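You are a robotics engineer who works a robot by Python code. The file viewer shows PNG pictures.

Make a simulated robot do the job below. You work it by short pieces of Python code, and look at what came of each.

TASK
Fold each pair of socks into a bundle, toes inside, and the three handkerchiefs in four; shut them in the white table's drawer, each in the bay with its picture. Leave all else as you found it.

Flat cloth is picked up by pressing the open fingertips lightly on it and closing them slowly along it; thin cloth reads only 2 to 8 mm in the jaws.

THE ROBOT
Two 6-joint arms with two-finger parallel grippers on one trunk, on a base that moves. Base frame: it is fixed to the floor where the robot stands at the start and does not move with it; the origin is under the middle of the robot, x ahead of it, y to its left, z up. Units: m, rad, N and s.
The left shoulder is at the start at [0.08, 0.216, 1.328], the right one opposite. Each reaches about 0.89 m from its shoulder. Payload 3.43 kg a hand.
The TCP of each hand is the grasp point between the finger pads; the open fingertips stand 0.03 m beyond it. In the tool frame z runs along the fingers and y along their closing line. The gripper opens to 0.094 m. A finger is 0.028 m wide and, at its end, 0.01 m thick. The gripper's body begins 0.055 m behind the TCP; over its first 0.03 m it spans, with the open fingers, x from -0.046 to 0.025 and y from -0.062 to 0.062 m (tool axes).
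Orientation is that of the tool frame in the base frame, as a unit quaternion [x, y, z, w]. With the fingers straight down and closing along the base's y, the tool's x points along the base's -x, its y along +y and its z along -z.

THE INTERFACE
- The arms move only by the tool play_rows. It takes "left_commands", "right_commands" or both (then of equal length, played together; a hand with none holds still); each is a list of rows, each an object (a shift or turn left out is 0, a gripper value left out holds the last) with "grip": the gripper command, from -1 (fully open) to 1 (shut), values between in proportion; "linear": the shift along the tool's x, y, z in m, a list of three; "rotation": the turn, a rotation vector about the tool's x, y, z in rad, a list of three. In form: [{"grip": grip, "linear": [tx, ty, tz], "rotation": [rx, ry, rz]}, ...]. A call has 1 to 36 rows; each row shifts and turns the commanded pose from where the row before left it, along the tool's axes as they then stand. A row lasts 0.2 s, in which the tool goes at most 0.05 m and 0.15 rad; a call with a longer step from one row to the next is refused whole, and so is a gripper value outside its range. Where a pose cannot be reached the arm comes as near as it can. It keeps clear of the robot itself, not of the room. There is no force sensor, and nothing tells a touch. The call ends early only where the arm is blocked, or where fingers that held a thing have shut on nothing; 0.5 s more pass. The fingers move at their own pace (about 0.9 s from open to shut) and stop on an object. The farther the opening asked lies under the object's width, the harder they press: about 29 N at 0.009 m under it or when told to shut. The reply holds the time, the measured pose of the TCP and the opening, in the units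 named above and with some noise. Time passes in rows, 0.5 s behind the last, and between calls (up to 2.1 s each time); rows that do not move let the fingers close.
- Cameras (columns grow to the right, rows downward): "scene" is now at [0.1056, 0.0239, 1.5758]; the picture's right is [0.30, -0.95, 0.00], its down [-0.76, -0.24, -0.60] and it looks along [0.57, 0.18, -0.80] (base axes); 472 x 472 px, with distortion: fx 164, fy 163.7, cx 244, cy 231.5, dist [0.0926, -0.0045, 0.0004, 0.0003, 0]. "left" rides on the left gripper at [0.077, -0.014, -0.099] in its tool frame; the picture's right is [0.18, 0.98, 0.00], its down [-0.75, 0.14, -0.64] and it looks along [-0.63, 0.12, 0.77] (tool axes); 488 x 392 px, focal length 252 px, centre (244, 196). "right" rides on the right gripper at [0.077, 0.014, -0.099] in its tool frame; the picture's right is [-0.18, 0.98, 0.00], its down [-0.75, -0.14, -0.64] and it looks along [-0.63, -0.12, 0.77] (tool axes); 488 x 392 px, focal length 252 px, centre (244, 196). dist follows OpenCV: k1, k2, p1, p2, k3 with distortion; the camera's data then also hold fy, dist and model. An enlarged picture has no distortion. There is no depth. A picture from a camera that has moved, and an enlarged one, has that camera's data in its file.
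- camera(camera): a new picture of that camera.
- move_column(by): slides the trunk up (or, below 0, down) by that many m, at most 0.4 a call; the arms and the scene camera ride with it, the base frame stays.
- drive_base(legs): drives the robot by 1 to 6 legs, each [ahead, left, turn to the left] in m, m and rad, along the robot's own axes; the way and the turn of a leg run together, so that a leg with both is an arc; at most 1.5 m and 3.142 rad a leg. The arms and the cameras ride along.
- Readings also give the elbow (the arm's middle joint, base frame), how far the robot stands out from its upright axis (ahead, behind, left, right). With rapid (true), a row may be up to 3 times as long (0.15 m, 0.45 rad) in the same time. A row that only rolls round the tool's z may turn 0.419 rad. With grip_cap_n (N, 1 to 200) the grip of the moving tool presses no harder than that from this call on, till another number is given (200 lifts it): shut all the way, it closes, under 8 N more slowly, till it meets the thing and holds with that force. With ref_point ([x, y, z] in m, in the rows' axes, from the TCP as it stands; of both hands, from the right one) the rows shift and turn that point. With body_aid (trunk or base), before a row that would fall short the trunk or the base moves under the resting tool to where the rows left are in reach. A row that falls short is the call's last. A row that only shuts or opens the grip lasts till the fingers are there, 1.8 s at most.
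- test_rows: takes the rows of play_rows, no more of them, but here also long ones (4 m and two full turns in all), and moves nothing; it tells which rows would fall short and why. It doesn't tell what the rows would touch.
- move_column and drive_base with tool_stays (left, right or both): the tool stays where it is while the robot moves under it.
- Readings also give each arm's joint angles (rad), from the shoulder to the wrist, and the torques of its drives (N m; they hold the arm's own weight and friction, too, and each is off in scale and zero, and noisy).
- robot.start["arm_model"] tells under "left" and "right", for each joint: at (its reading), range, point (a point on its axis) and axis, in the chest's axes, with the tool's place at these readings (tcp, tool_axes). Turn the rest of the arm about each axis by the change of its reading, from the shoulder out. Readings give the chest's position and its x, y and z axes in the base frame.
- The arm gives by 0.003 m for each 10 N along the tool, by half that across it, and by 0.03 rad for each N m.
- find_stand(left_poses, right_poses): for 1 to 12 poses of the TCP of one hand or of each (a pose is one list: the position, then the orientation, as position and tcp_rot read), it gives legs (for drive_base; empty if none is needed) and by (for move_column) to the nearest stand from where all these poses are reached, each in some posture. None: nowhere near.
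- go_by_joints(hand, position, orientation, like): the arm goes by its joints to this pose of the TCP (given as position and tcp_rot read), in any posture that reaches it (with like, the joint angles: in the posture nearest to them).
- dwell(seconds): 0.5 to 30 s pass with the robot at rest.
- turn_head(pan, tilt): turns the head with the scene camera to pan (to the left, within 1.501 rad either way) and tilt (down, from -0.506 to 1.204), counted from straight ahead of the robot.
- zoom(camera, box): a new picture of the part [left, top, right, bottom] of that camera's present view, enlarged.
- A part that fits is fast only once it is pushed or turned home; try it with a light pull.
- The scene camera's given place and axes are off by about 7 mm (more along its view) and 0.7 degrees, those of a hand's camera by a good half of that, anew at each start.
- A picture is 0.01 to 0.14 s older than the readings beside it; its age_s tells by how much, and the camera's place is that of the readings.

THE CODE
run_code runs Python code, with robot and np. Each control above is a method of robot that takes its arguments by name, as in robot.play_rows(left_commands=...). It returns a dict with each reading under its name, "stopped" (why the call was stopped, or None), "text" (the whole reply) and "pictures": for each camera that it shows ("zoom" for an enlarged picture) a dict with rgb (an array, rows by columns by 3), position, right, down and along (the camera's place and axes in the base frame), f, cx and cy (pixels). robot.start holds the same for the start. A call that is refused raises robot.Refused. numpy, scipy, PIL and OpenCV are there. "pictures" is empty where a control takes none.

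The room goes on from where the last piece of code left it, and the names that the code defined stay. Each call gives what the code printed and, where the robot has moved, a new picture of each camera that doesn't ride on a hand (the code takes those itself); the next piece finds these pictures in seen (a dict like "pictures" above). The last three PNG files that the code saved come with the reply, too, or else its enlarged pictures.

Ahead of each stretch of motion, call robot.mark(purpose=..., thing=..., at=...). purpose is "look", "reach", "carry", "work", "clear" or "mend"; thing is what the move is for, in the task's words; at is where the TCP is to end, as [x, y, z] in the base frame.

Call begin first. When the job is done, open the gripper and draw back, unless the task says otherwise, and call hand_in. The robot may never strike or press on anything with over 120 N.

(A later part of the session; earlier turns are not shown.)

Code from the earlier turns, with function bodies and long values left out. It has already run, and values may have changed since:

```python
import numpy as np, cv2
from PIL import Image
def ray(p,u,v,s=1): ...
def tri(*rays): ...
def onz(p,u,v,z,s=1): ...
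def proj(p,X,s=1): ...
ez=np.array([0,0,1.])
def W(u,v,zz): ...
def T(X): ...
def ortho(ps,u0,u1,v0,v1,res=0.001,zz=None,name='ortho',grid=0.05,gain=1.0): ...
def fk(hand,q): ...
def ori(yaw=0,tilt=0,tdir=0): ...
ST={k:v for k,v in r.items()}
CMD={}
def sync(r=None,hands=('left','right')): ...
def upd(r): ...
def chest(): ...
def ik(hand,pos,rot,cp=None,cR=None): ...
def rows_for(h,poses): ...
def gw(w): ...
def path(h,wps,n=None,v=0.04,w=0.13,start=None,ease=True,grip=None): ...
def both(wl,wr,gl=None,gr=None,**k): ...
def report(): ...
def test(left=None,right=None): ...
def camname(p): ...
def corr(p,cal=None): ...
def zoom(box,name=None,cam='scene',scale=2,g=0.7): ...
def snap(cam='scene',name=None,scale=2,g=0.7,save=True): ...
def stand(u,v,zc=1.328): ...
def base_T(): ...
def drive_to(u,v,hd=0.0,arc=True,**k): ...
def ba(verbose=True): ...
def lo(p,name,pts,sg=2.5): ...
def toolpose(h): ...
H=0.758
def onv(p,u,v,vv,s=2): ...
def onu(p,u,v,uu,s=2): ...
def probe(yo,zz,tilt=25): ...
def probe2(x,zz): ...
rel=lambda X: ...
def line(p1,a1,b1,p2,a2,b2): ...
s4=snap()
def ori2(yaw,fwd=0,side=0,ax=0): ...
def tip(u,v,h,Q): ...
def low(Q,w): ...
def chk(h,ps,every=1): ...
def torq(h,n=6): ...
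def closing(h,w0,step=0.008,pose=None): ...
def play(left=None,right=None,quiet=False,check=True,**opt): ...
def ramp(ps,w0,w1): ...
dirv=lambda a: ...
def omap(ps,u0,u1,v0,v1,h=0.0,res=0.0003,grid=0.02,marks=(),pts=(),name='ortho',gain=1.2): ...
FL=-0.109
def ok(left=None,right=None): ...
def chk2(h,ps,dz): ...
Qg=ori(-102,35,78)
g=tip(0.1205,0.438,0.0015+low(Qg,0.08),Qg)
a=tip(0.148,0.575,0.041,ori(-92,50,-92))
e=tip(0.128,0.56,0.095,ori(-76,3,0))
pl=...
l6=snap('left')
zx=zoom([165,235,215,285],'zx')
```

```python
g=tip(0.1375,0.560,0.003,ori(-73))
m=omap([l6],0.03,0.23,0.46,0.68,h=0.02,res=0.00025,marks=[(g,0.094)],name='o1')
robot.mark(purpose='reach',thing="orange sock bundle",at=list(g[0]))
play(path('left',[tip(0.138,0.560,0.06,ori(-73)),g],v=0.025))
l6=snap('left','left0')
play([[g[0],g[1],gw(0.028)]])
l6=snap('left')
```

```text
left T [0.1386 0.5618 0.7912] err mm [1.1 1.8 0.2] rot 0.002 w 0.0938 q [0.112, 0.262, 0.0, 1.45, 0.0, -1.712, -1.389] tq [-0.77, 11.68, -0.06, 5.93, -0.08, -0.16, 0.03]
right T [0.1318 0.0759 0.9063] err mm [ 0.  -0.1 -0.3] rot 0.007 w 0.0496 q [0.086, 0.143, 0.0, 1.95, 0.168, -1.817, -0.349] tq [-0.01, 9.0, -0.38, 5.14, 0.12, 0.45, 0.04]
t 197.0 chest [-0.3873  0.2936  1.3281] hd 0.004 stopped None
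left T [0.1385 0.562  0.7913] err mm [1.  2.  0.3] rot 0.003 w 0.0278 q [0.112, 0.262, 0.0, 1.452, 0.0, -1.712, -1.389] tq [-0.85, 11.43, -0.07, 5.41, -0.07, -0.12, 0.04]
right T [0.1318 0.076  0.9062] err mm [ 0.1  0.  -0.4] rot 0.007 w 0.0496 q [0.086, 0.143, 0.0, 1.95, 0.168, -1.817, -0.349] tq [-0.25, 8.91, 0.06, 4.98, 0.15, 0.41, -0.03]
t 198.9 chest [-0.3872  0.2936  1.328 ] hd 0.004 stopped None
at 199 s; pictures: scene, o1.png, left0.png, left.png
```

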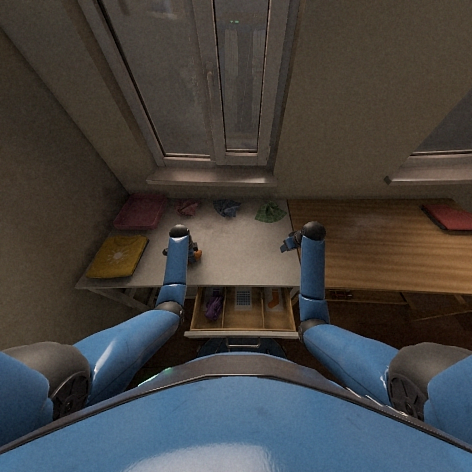

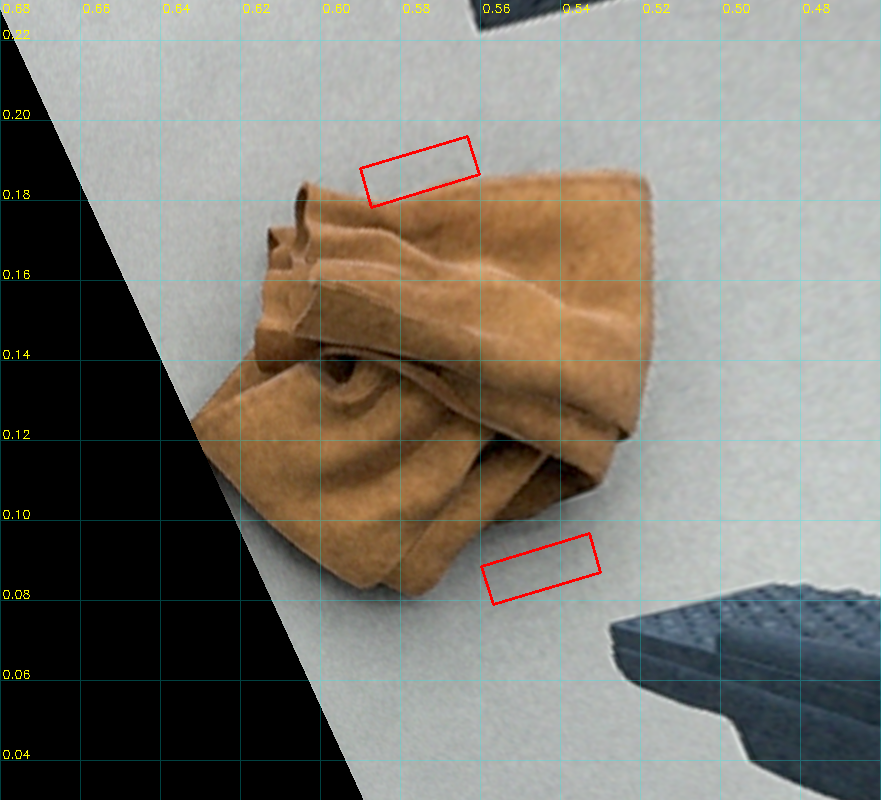

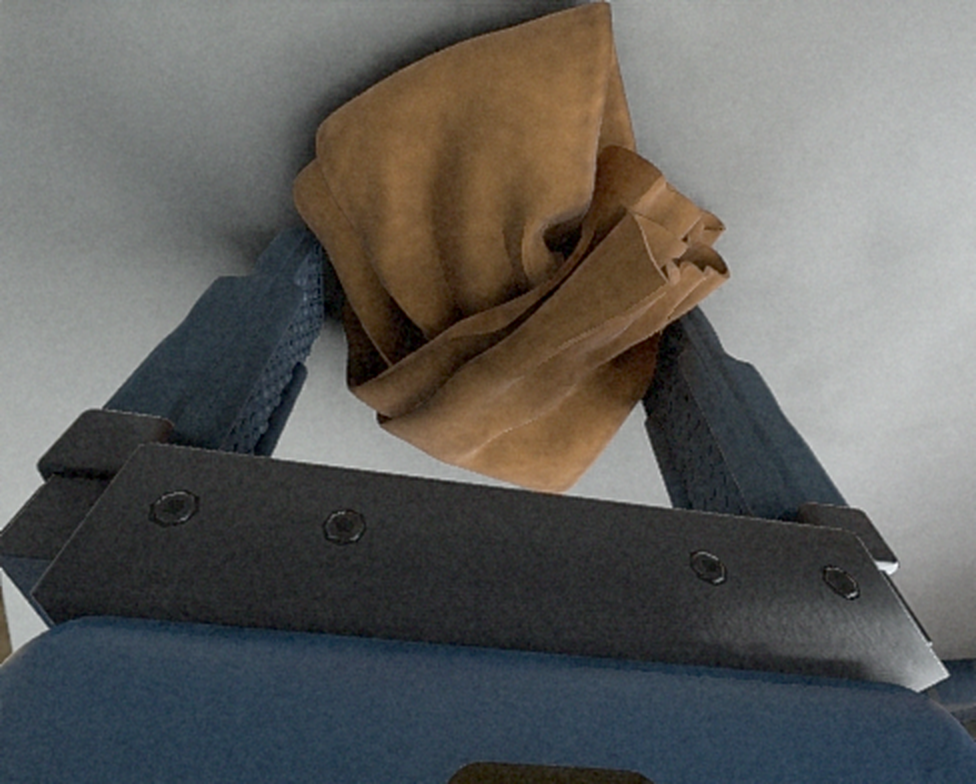

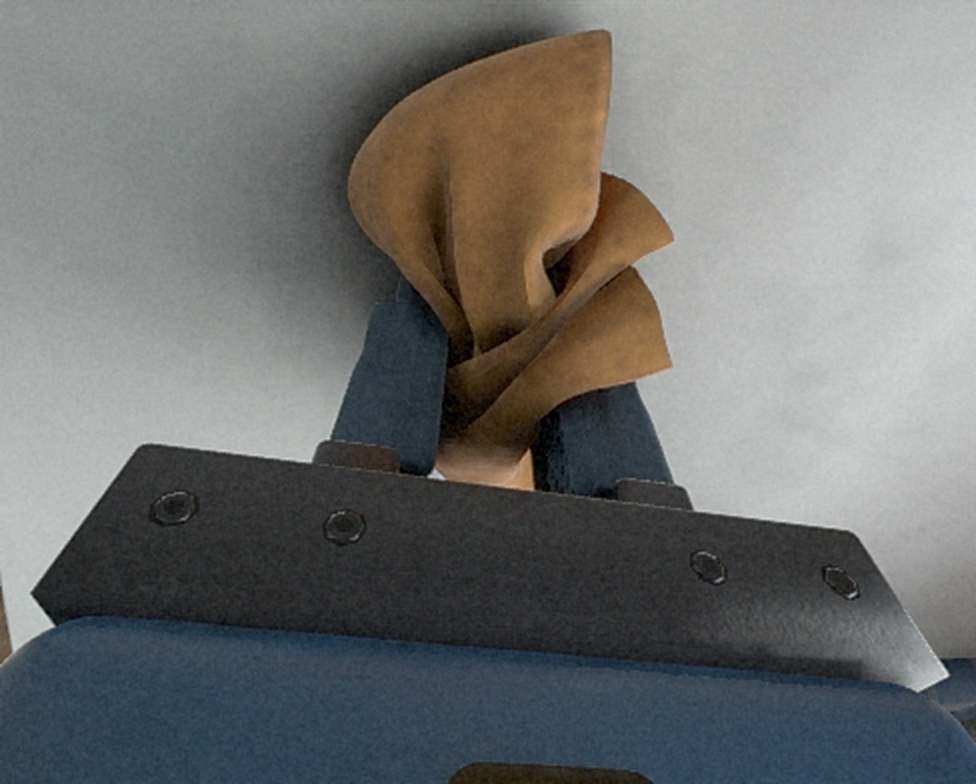

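```python
u1=tip(0.128,0.55,0.04,ori(-70))
robot.mark(purpose='carry',thing="orange sock bundle",at=list(W(-0.085,0.132,0.686)))
pr=path('right',[tip(0.13,-0.14,0.12,ori2(10,16,5))])
play(path('left',[tip(0.1375,0.56,0.016,ori(-73)),u1],v=0.015),pr)
l6=snap('left','left0')
for tl,tl2,td in [(14,4,-125),(18,5,-120),(18,8,-125),(22,10,-125)]:
    wps=[tip(0.03,0.33,0.045,ori(-35,tl/3,td)),tip(-0.07,0.16,0.022,ori(-3,tl,td)),tip(-0.085,0.133,-0.03,ori(0,tl,td)),tip(-0.085,0.131,FL+0.008,ori(0,tl2,td))]
    pl=path('left',wps,v=0.03,w=0.12)
    o=ok(pl); print(tl,td,o)
    if o[0]: break
```

```text
left T [0.1293 0.5515 0.8274] err mm [ 1.3  1.5 -0.6] rot 0.008 w 0.0276 q [0.091, 0.246, 0.0, 1.588, 0.0, -1.841, -1.314] tq [-0.84, 13.66, -0.06, 6.49, -0.09, -0.03, 0.05]
right T [ 0.1216 -0.1431  0.9059] err mm [-0.1 -0.6 -0.8] rot 0.010 w 0.0496 q [0.579, 0.298, 0.0, 1.74, 0.237, -1.841, -0.648] tq [-0.75, 11.31, -0.34, 5.61, 0.27, 0.46, -0.02]
t 200.8 chest [-0.3868  0.2937  1.328 ] hd 0.004 stopped None
14 -125 (False, "left hand would fall short: row 20 (row 20: the arm would meet the robot's body; short by 0.008 m and 0.017 rad; no clear posture reaches the last pose from here; it does with the base -0.071 m ahead and -0.071 to the left; it doe")
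18 -120 (True, 'every row is in reach')
at 201 s; pictures: scene, left0.png
```

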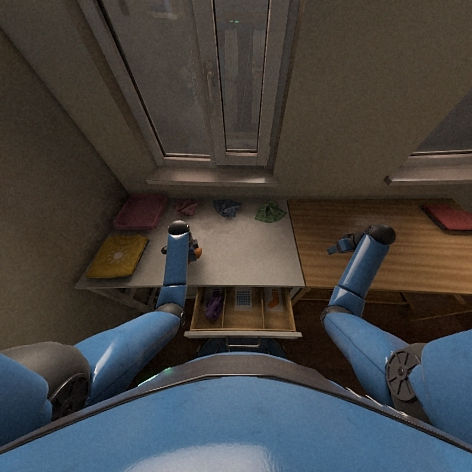

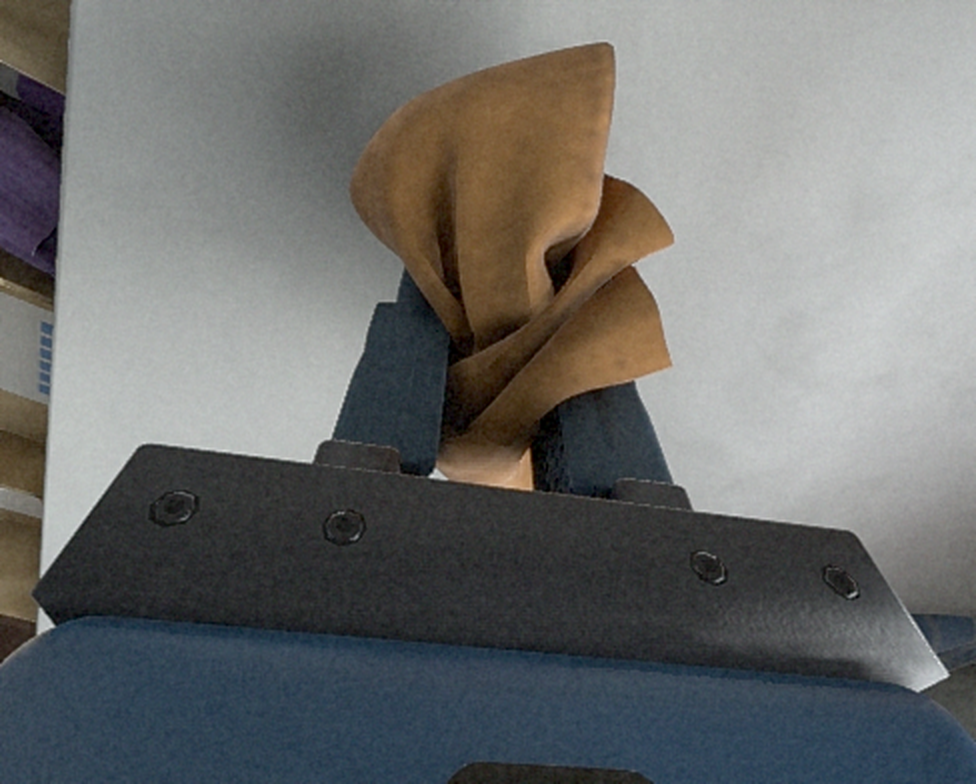

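```python
play(pl)
l6=snap('left')
```

```text
left T [-0.0826  0.1351  0.6896] err mm [1.1 1.8 2.7] rot 0.013 w 0.0274 q [-0.991, 0.236, 0.0, 1.162, 0.091, -1.354, 0.97] tq [-0.89, 13.47, -0.06, 6.01, -0.01, -0.03, 0.09]
right T [ 0.1219 -0.1428  0.9056] err mm [ 0.2 -0.3 -1.1] rot 0.004 w 0.0496 q [0.576, 0.297, 0.0, 1.74, 0.232, -1.84, -0.648] tq [-0.16, 11.62, 0.11, 4.87, 0.24, 0.33, 0.04]
t 205.3 chest [-0.3869  0.2937  1.3281] hd 0.004 stopped None
at 205 s; pictures: scene, left.png
```

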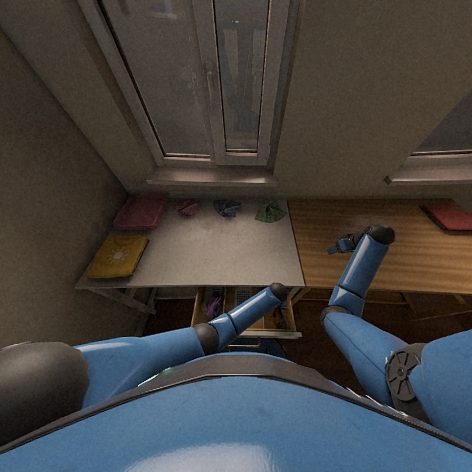

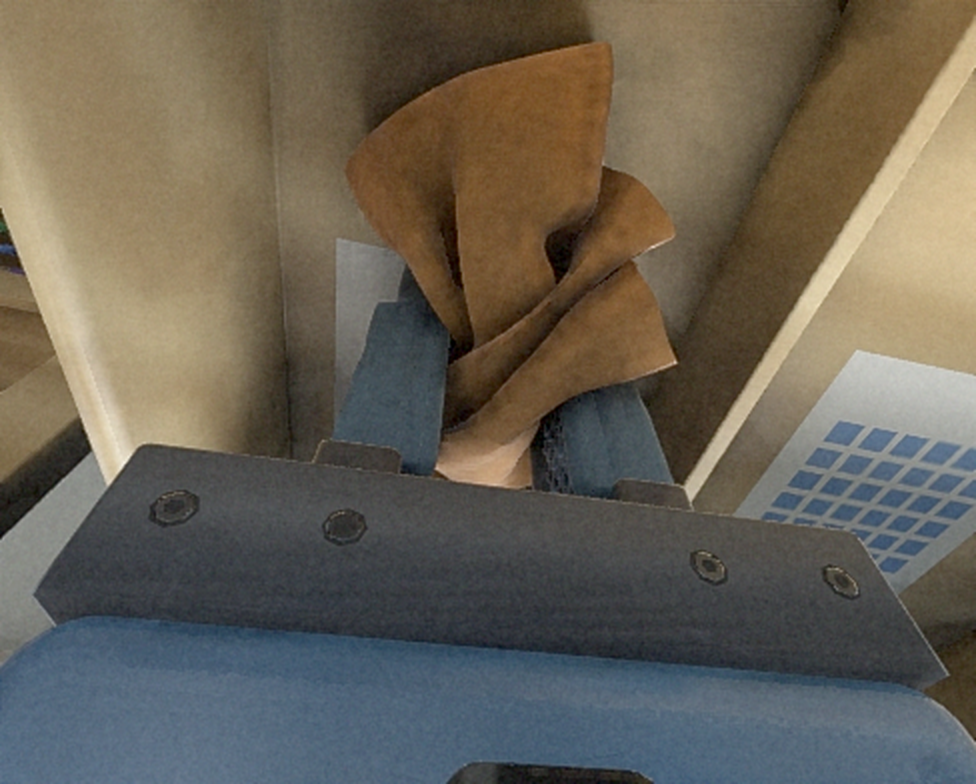

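```python
a=tip(-0.085,0.125,FL+0.009,ori(0,8,-120))
pl=ramp(path('left',[a],n=3,ease=False),0.028,0.07)+[[a[0],a[1],None]]
e=tip(-0.045,0.44,0.03,ori(0,0,0))
pl+=path('left',[tip(-0.085,0.124,-0.06,ori(0,13,-120)),tip(-0.083,0.126,-0.02,ori(0,19,-120)),tip(-0.06,0.2,0.03,ori(0,14,-115)),e],start=a)
robot.mark(purpose='clear',thing="orange sock bundle",at=list(e[0]))
play(pl)
zx=zoom([250,282,300,332],'zx'); l6=snap('left'); zy=zoom([130,0,350,176],'zy',cam='left',g=0.6)
```

```text
left T [-0.0439  0.4427  0.8186] err mm [1.1 2.7 0.6] rot 0.007 w 0.0696 q [-0.248, -0.216, 0.0, 2.084, 0.007, -1.871, 0.244] tq [-1.18, 3.8, -0.1, 6.48, -0.12, -0.1, 0.08]
right T [ 0.1217 -0.1429  0.9056] err mm [ 0.  -0.4 -1.1] rot 0.004 w 0.0496 q [0.576, 0.297, 0.0, 1.74, 0.232, -1.84, -0.648] tq [-0.19, 11.4, 0.06, 5.62, 0.16, 0.35, 0.06]
t 209.0 chest [-0.387   0.2936  1.328 ] hd 0.004 stopped None
at 209 s; pictures: scene, zx.png, left.png, zy.png
```

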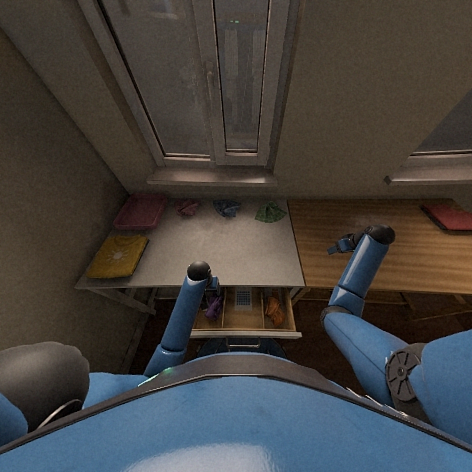

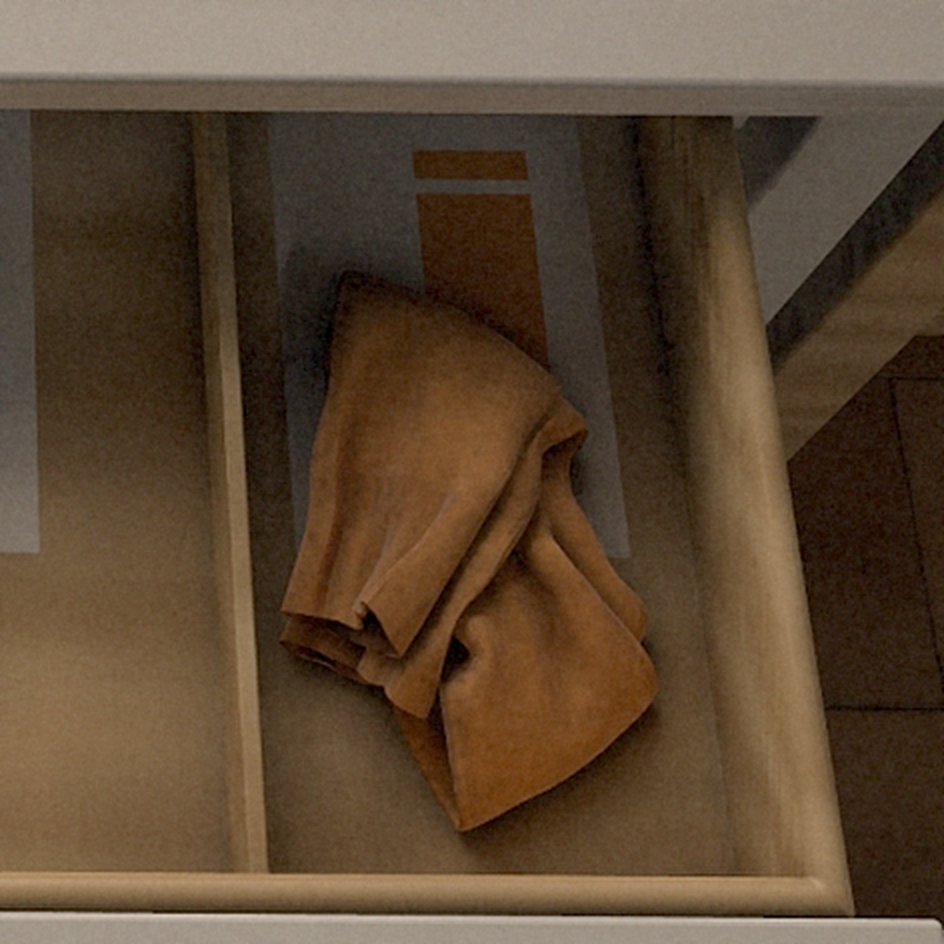

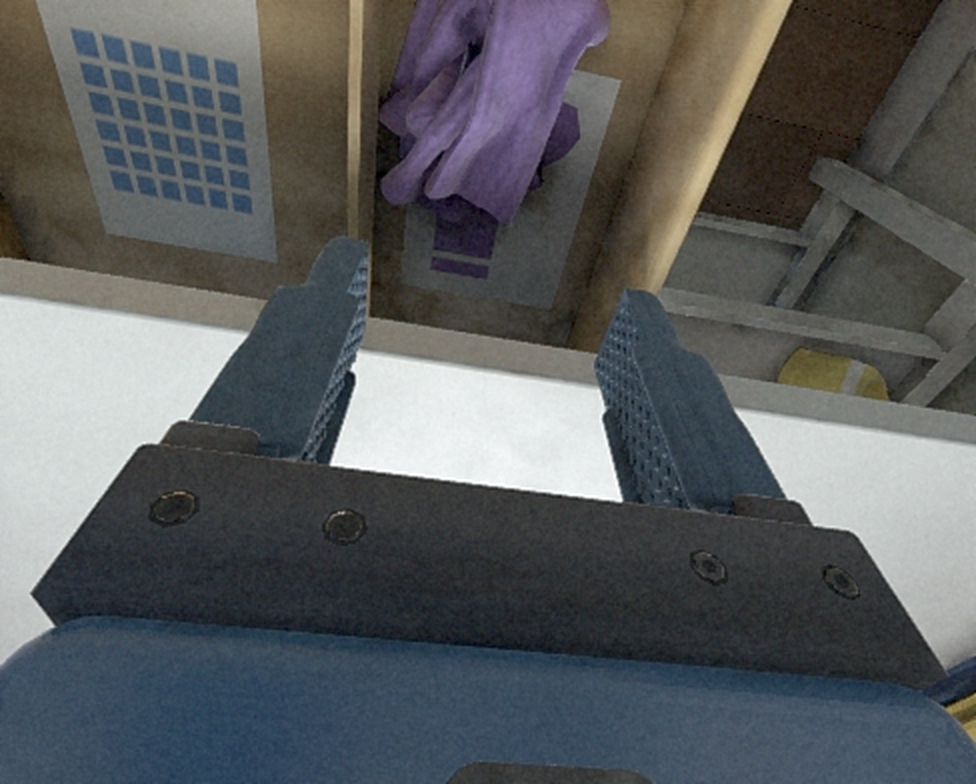

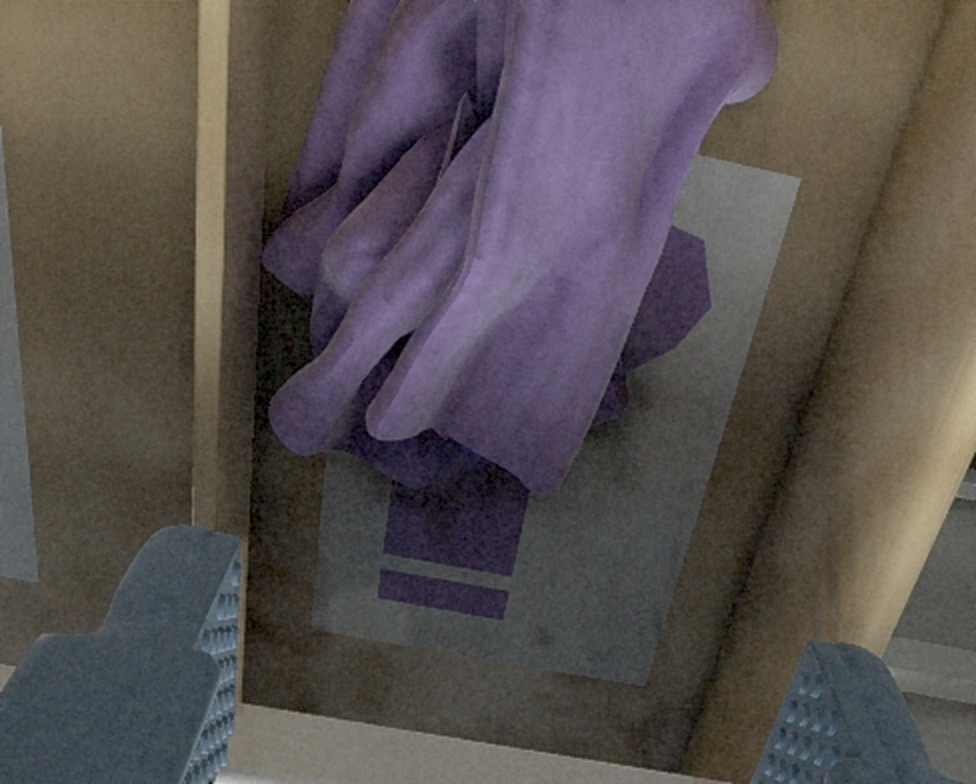

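```python
zx=zoom([195,285,235,325],'zx',g=0.55)
m=omap([zx],-0.17,0.0,0.36,0.54,h=FL+0.035,res=0.0002,name='o1',gain=2)
m=omap([l6],-0.17,0.0,0.36,0.54,h=FL+0.035,res=0.0002,name='o2')
```

```text
at 209 s; pictures: zx.png, o1.png, o2.png
```

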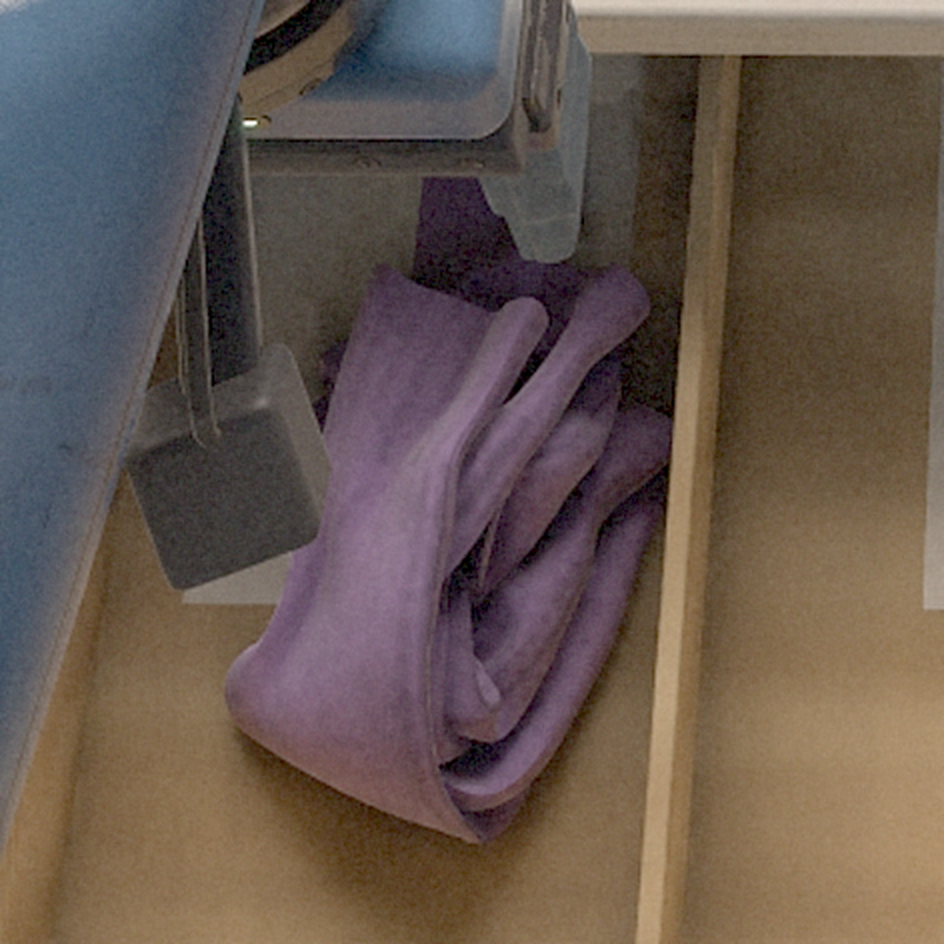

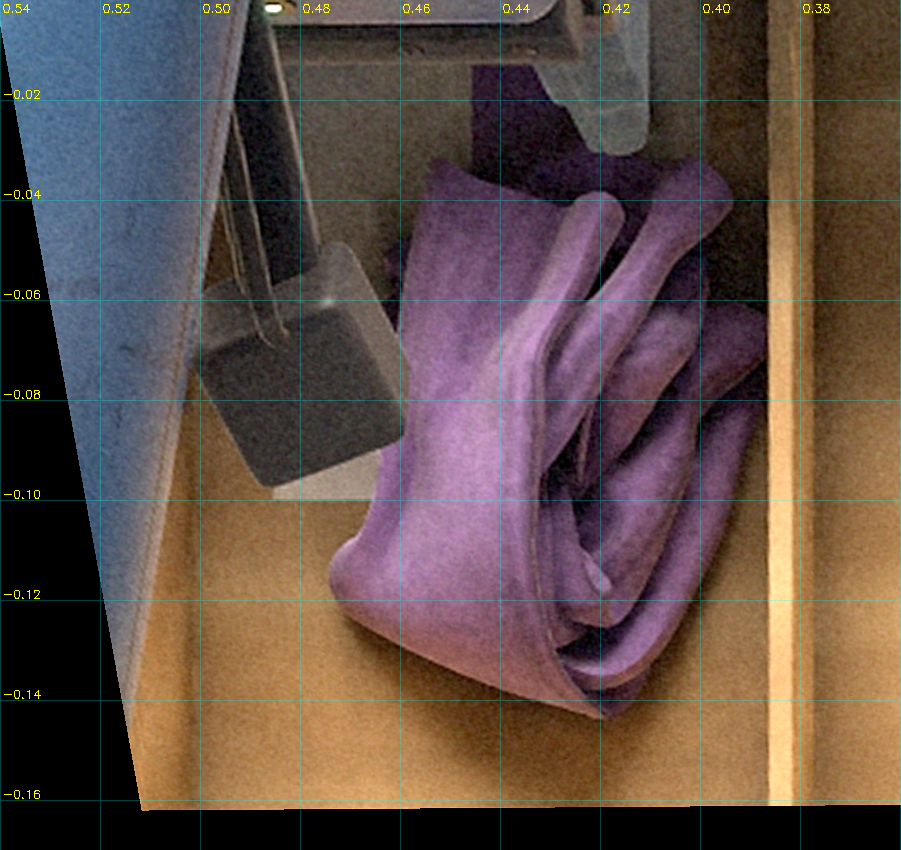

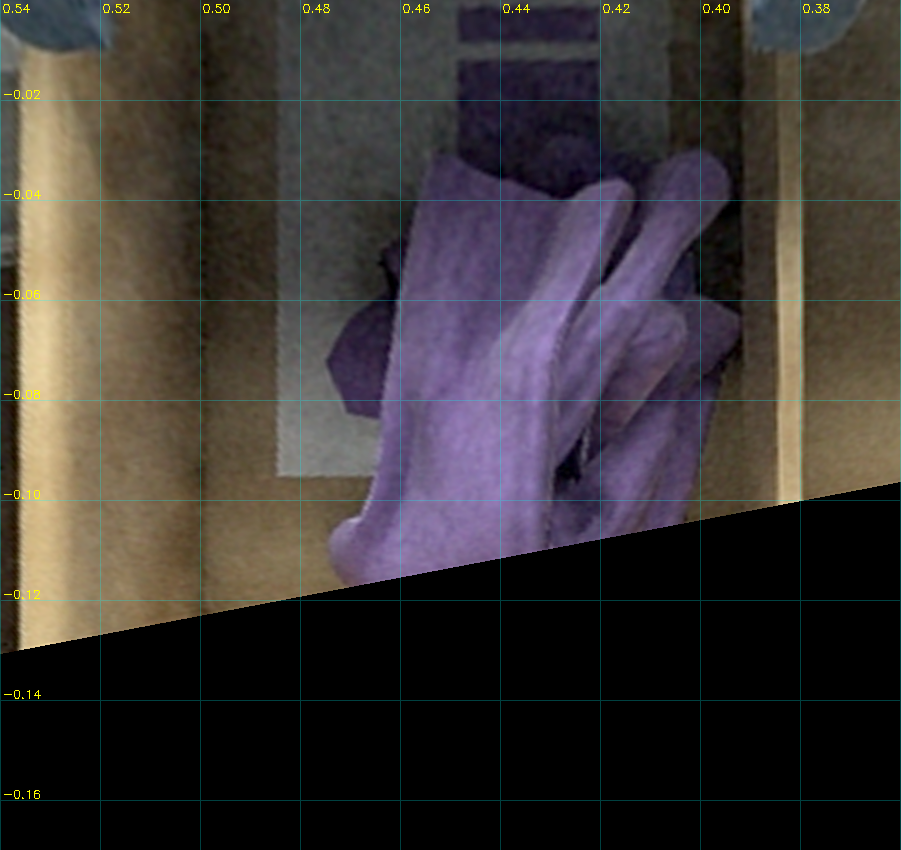

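```python
Q=ori(0); a=tip(-0.099,0.455,FL+0.056,Q)
pl=path('left',[tip(-0.092,0.453,-0.01,Q),a],grip=gw(0.004),v=0.025)
b=tip(-0.10,0.417,FL+0.019,Q)
pl+=path('left',[tip(-0.099,0.444,FL+0.036,Q),tip(-0.10,0.429,FL+0.025,Q),b],start=a,v=0.009)
e=tip(-0.085,0.425,0.025,Q)
pl+=path('left',[tip(-0.10,0.416,FL+0.05,Q),e],start=b,v=0.025)
robot.mark(purpose='mend',thing="purple sock bundle",at=list(b[0]))
play(pl)
l6=snap('left'); zy=zoom([130,0,350,176],'zy',cam='left',g=0.6)
m=omap([l6],-0.17,0.0,0.36,0.54,h=FL+0.03,res=0.0002,name='o2')
```

```text
left T [-0.0831  0.4268  0.8135] err mm [1.9 1.8 0.5] rot 0.006 w 0.0032 q [-0.353, -0.312, 0.0, 2.145, 0.005, -1.838, 0.349] tq [-1.25, 2.61, -0.09, 6.21, -0.12, -0.04, 0.09]
right T [ 0.1219 -0.1429  0.9056] err mm [ 0.1 -0.4 -1.1] rot 0.004 w 0.0496 q [0.576, 0.297, 0.0, 1.74, 0.232, -1.84, -0.648] tq [-0.06, 11.4, -0.23, 5.48, 0.2, 0.32, 0.03]
t 213.4 chest [-0.3869  0.2936  1.328 ] hd 0.004 stopped None
at 213 s; pictures: scene, left.png, zy.png, o2.png
```

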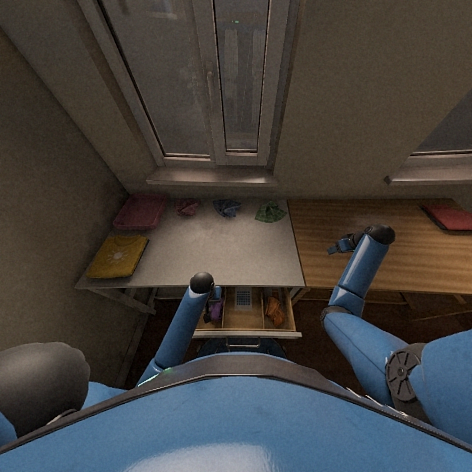

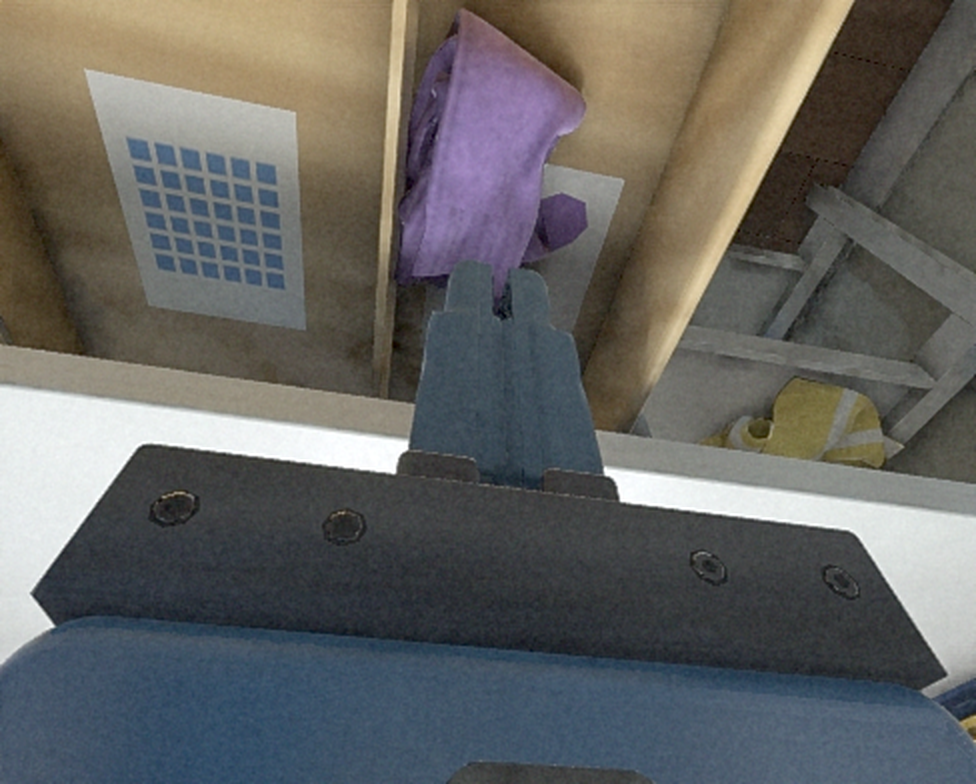

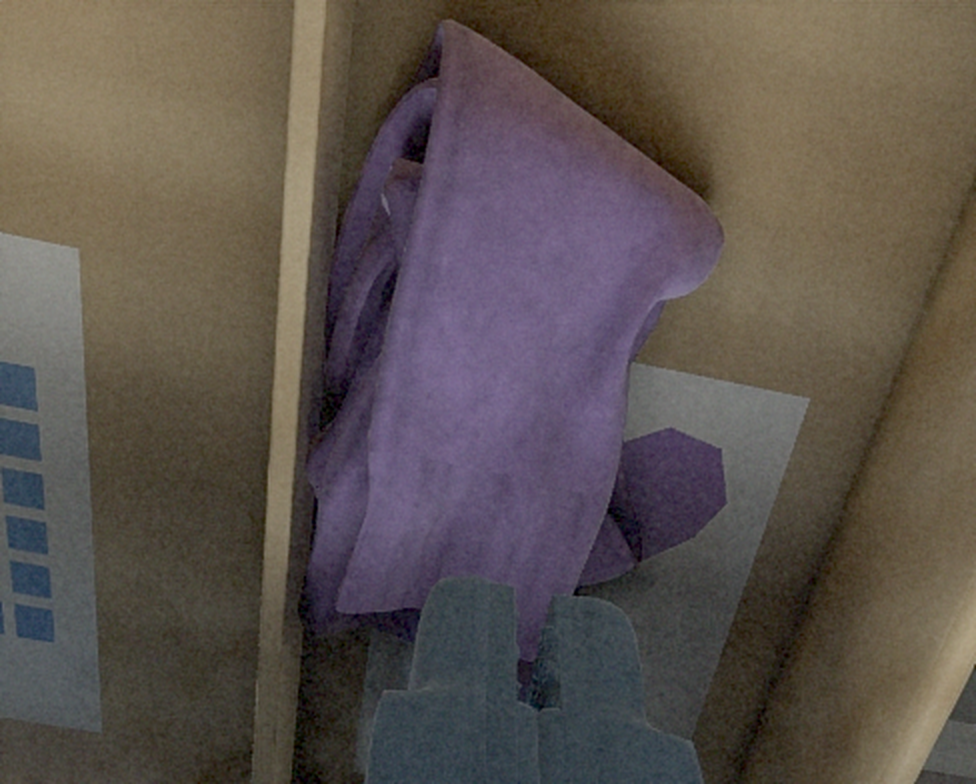

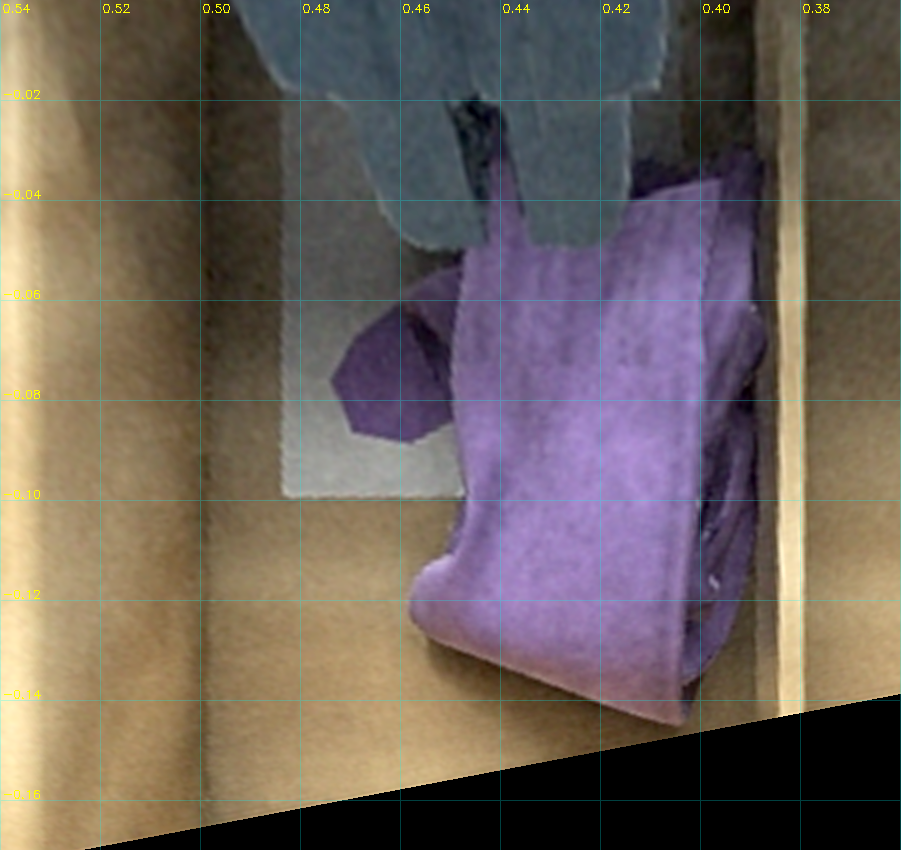

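```python
def zavg(box,name=None,cam='scene',n=4,g=0.55,scale=2):
    ps=[zoom(box,None,cam) for _ in range(n)]; p=ps[0]
    p['rgb']=np.mean([q['rgb'] for q in ps],0).round().astype(np.uint8); p['raw']['rgb']=p['rgb']
    if name:
        a=np.mean([q['rgb'] for q in ps],0); a=a/np.percentile(a,99.5)
        im=Image.fromarray((255*np.clip(a,0,1)**g).astype(np.uint8)); im.resize((im.width*scale,im.height*scale),Image.LANCZOS).save(name+'.png')
    return p
hg=zavg([250,192,290,232],'hg',g=0.8); hb=zavg([207,190,247,230],'hb',g=0.8); hp=zavg([168,190,208,230],'hp',g=0.8)
```

```text
at 213 s; pictures: hg.png, hb.png, hp.png
```

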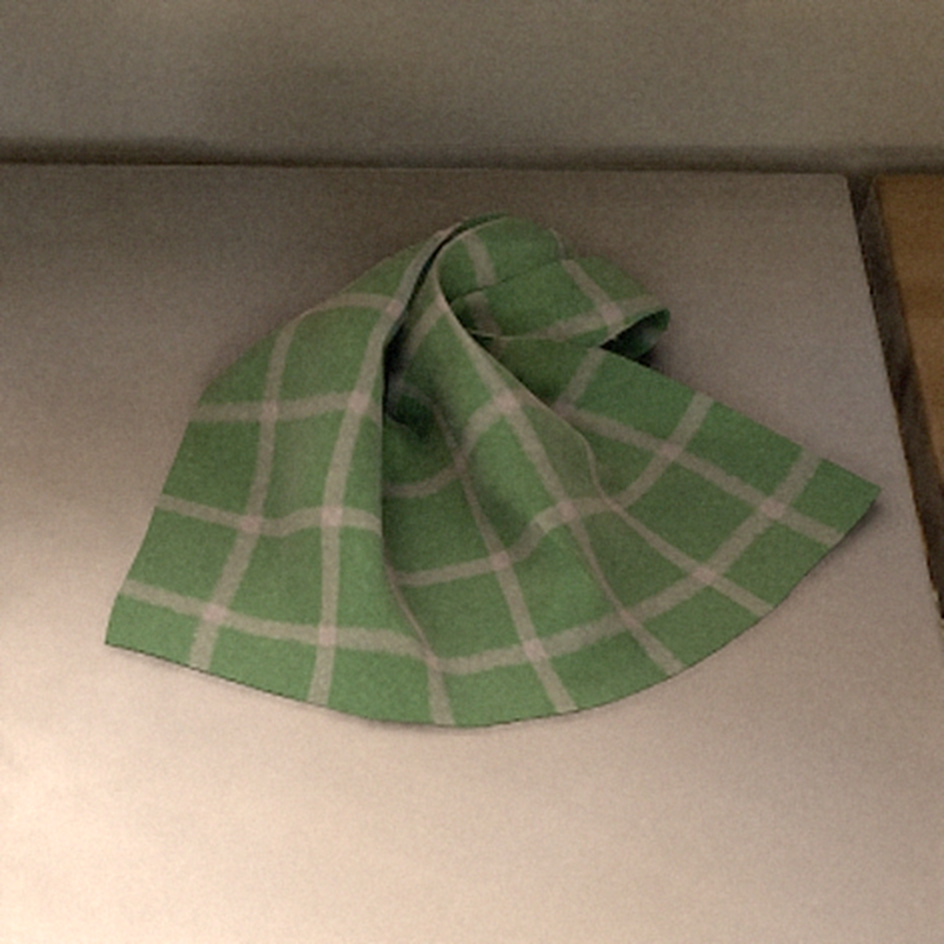

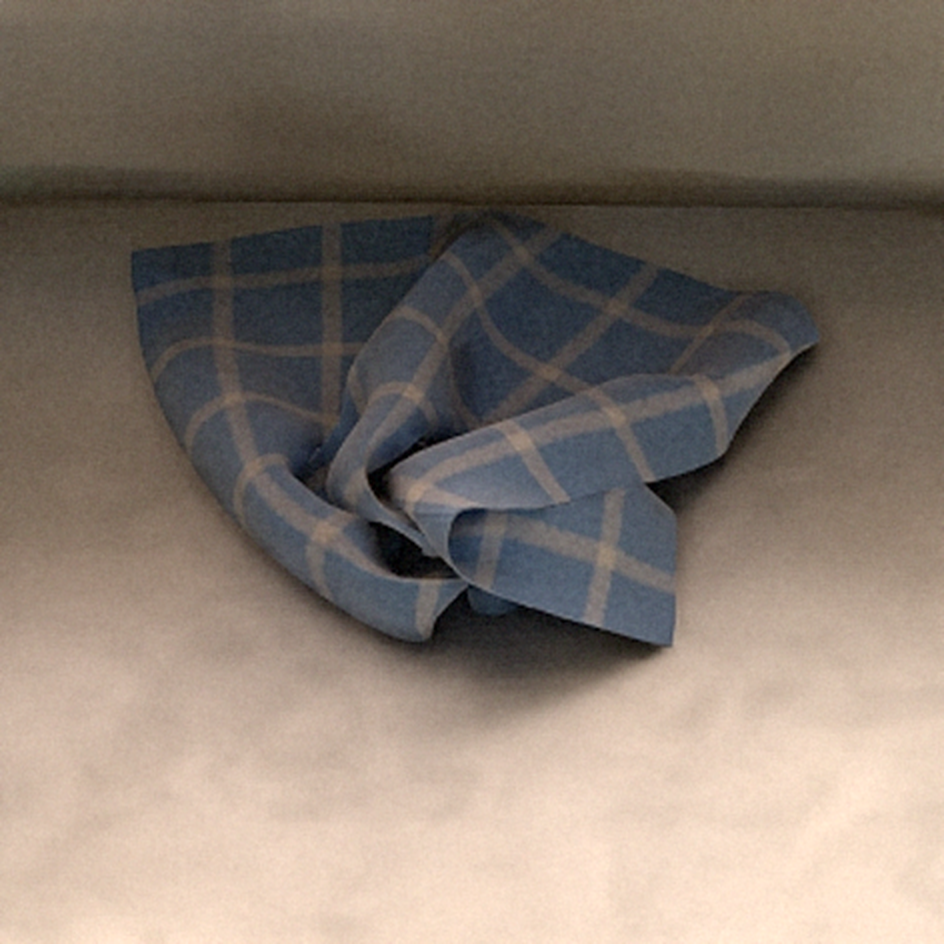

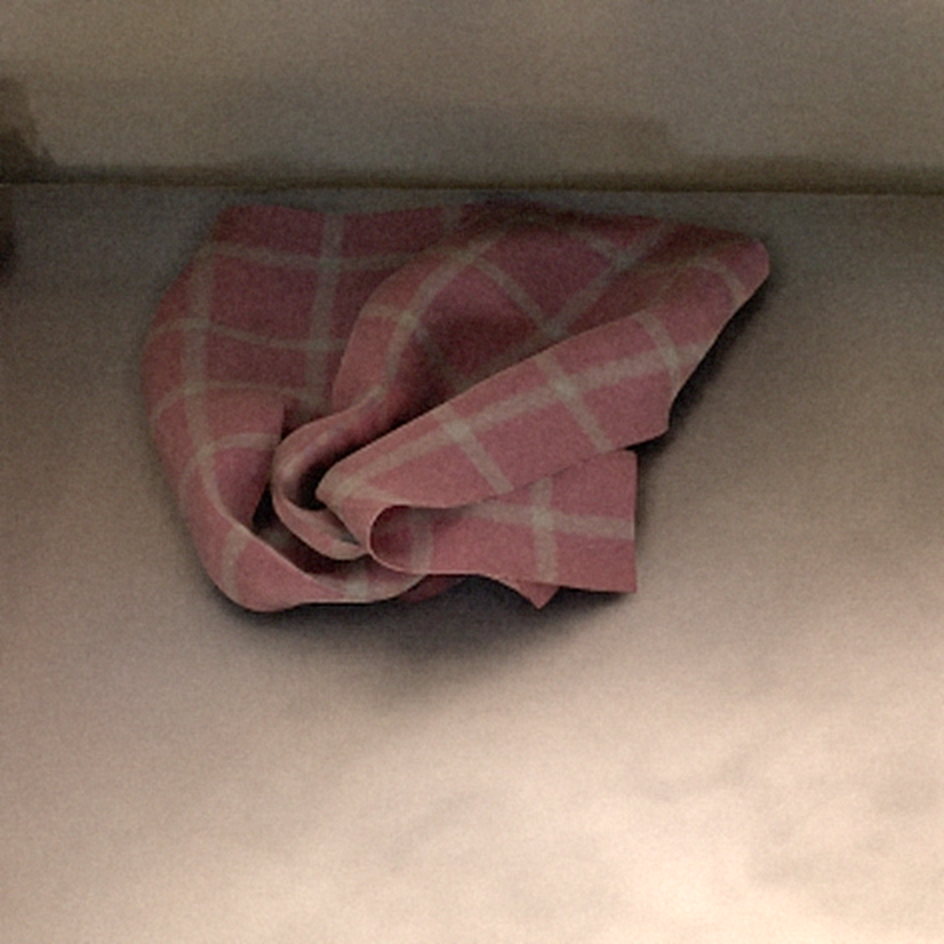

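```python
def press(u,v,yaw,tilt=0,h=0.0,tdir=None):
    """pose whose lowest fingertip edge lies at (u,v,h)"""
    Q=ori(yaw,tilt,yaw if tdir is None else tdir)
    c=W(u,v,H+h)
    if abs(tilt)>1:
        ax=Q.apply([1,0,0]); c=c-0.014*ax*(-np.sign(ax[2]))
    return (c-0.03*Q.apply([0,0,1]),Q)
GL=press(0.428,0.204,-20,45); GR=press(0.466,0.021,25,45)
m=omap([hg],0.36,0.62,-0.03,0.27,h=0.002,res=0.0003,marks=[(GL,0.04),(GR,0.04)],pts=[(0.428,0.204),(0.466,0.021)],gain=2)
for dz in (-0.17,-0.2): chk2('left',[GL],dz); chk2('right',[GR],dz)
```

```text
0 [0.417 0.208 0.789] [-0.41  1.01  0.47 -0.06 -0.7   0.09] 0.679 el [-0.01  0.38  1.  ]
0 [0.456 0.016 0.789] [ 0.2   1.03  0.43 -0.57 -0.87  0.87] 0.68 el [0.02 0.01 1.  ]
0 [0.417 0.208 0.789] [-0.41  0.98  0.63 -0.05 -0.83  0.07] 0.669 el [-0.01  0.38  0.96]
0 [0.456 0.016 0.789] [ 0.2   0.99  0.61 -0.52 -0.99  0.78] 0.671 el [0.01 0.02 0.96]
at 213 s; pictures: ortho.png
```

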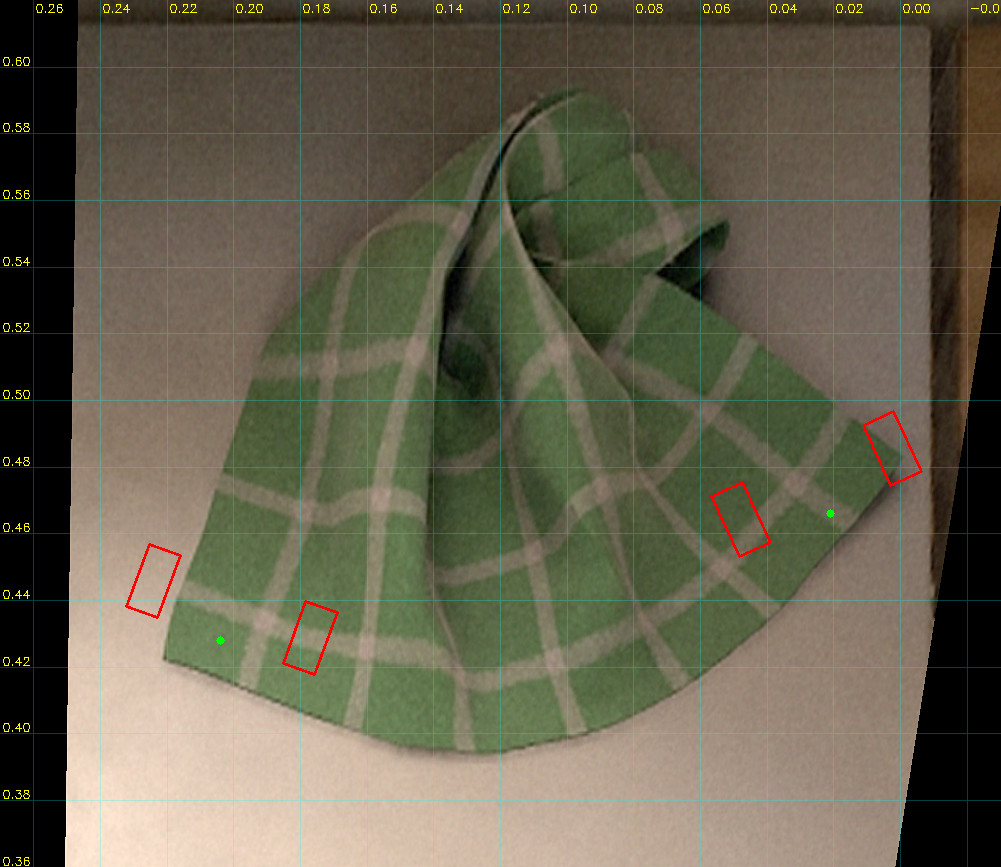

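```python
ub,vb,hb=base_T()
print('trunk outline',[ (T(onz(s4,480,705,zz,2))-[ub,vb,0]).round(3) for zz in (0.7,0.9,1.1)])
DZ=0.22
hl=press(0.405,0.213,-20,45,h=0.045+DZ); hr=press(0.44,0.01,25,45,h=0.045+DZ)
pl,pr=both([tip(0.05,0.40,0.10,ori(-5,15,-10)),hl],[hr],gl=gw(0.04),gr=gw(0.04))
robot.mark(purpose='reach',thing="green handkerchief",at=list(GL[0]))
play(pl,pr)
def column(by,**k):
    r=upd(robot.move_column(by=by,**k))
    if k.get('tool_stays')!='both':
        for h in ('left','right'):
            if k.get('tool_stays')!=h: CMD[h]=(CMD[h][0]+by*ez,CMD[h][1])
    report()
    if r['stopped']: print(r['text']); sync(); raise RuntimeError('stopped')
column(-DZ)
l6=snap('left'); r6=snap('right')
```

```text
trunk outline [array([0.131, 0.006, 0.7  ]), array([0.127, 0.004, 0.9  ]), array([0.123, 0.001, 1.1  ])]
left T [0.3975 0.2211 1.0538] err mm [ 3.1  4.3 -0.3] rot 0.015 w 0.04 q [-0.4, 0.895, 0.0, 1.009, -0.031, -1.126, 0.058] tq [-0.71, 24.51, -0.02, 7.09, -0.06, 0.81, 0.08]
right T [0.4301 0.0048 1.0537] err mm [ 0.3 -0.4 -0.4] rot 0.005 w 0.0396 q [0.223, 0.901, 0.0, 0.997, 0.468, -1.262, -0.646] tq [-0.17, 19.2, -0.39, 6.13, 0.46, 0.82, 0.04]
t 217.2 chest [-0.3871  0.2938  1.328 ] hd 0.004 stopped None
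left T [0.3969 0.2216 0.8343] err mm [2.5 4.8 0.2] rot 0.014 w 0.04 q [-0.4, 0.894, 0.0, 1.016, -0.031, -1.129, 0.058] tq [-0.82, 23.59, -0.12, 6.98, -0.08, 0.84, 0.06]
right T [0.4298 0.0043 0.8344] err mm [ 0.  -1.   0.3] rot 0.004 w 0.0396 q [0.225, 0.901, 0.0, 0.998, 0.468, -1.264, -0.646] tq [0.19, 20.06, -0.08, 5.37, 0.56, 0.88, -0.03]
t 220.3 chest [-0.3872  0.2937  1.1083] hd 0.004 stopped None
at 220 s; pictures: scene, left.png, right.png
```

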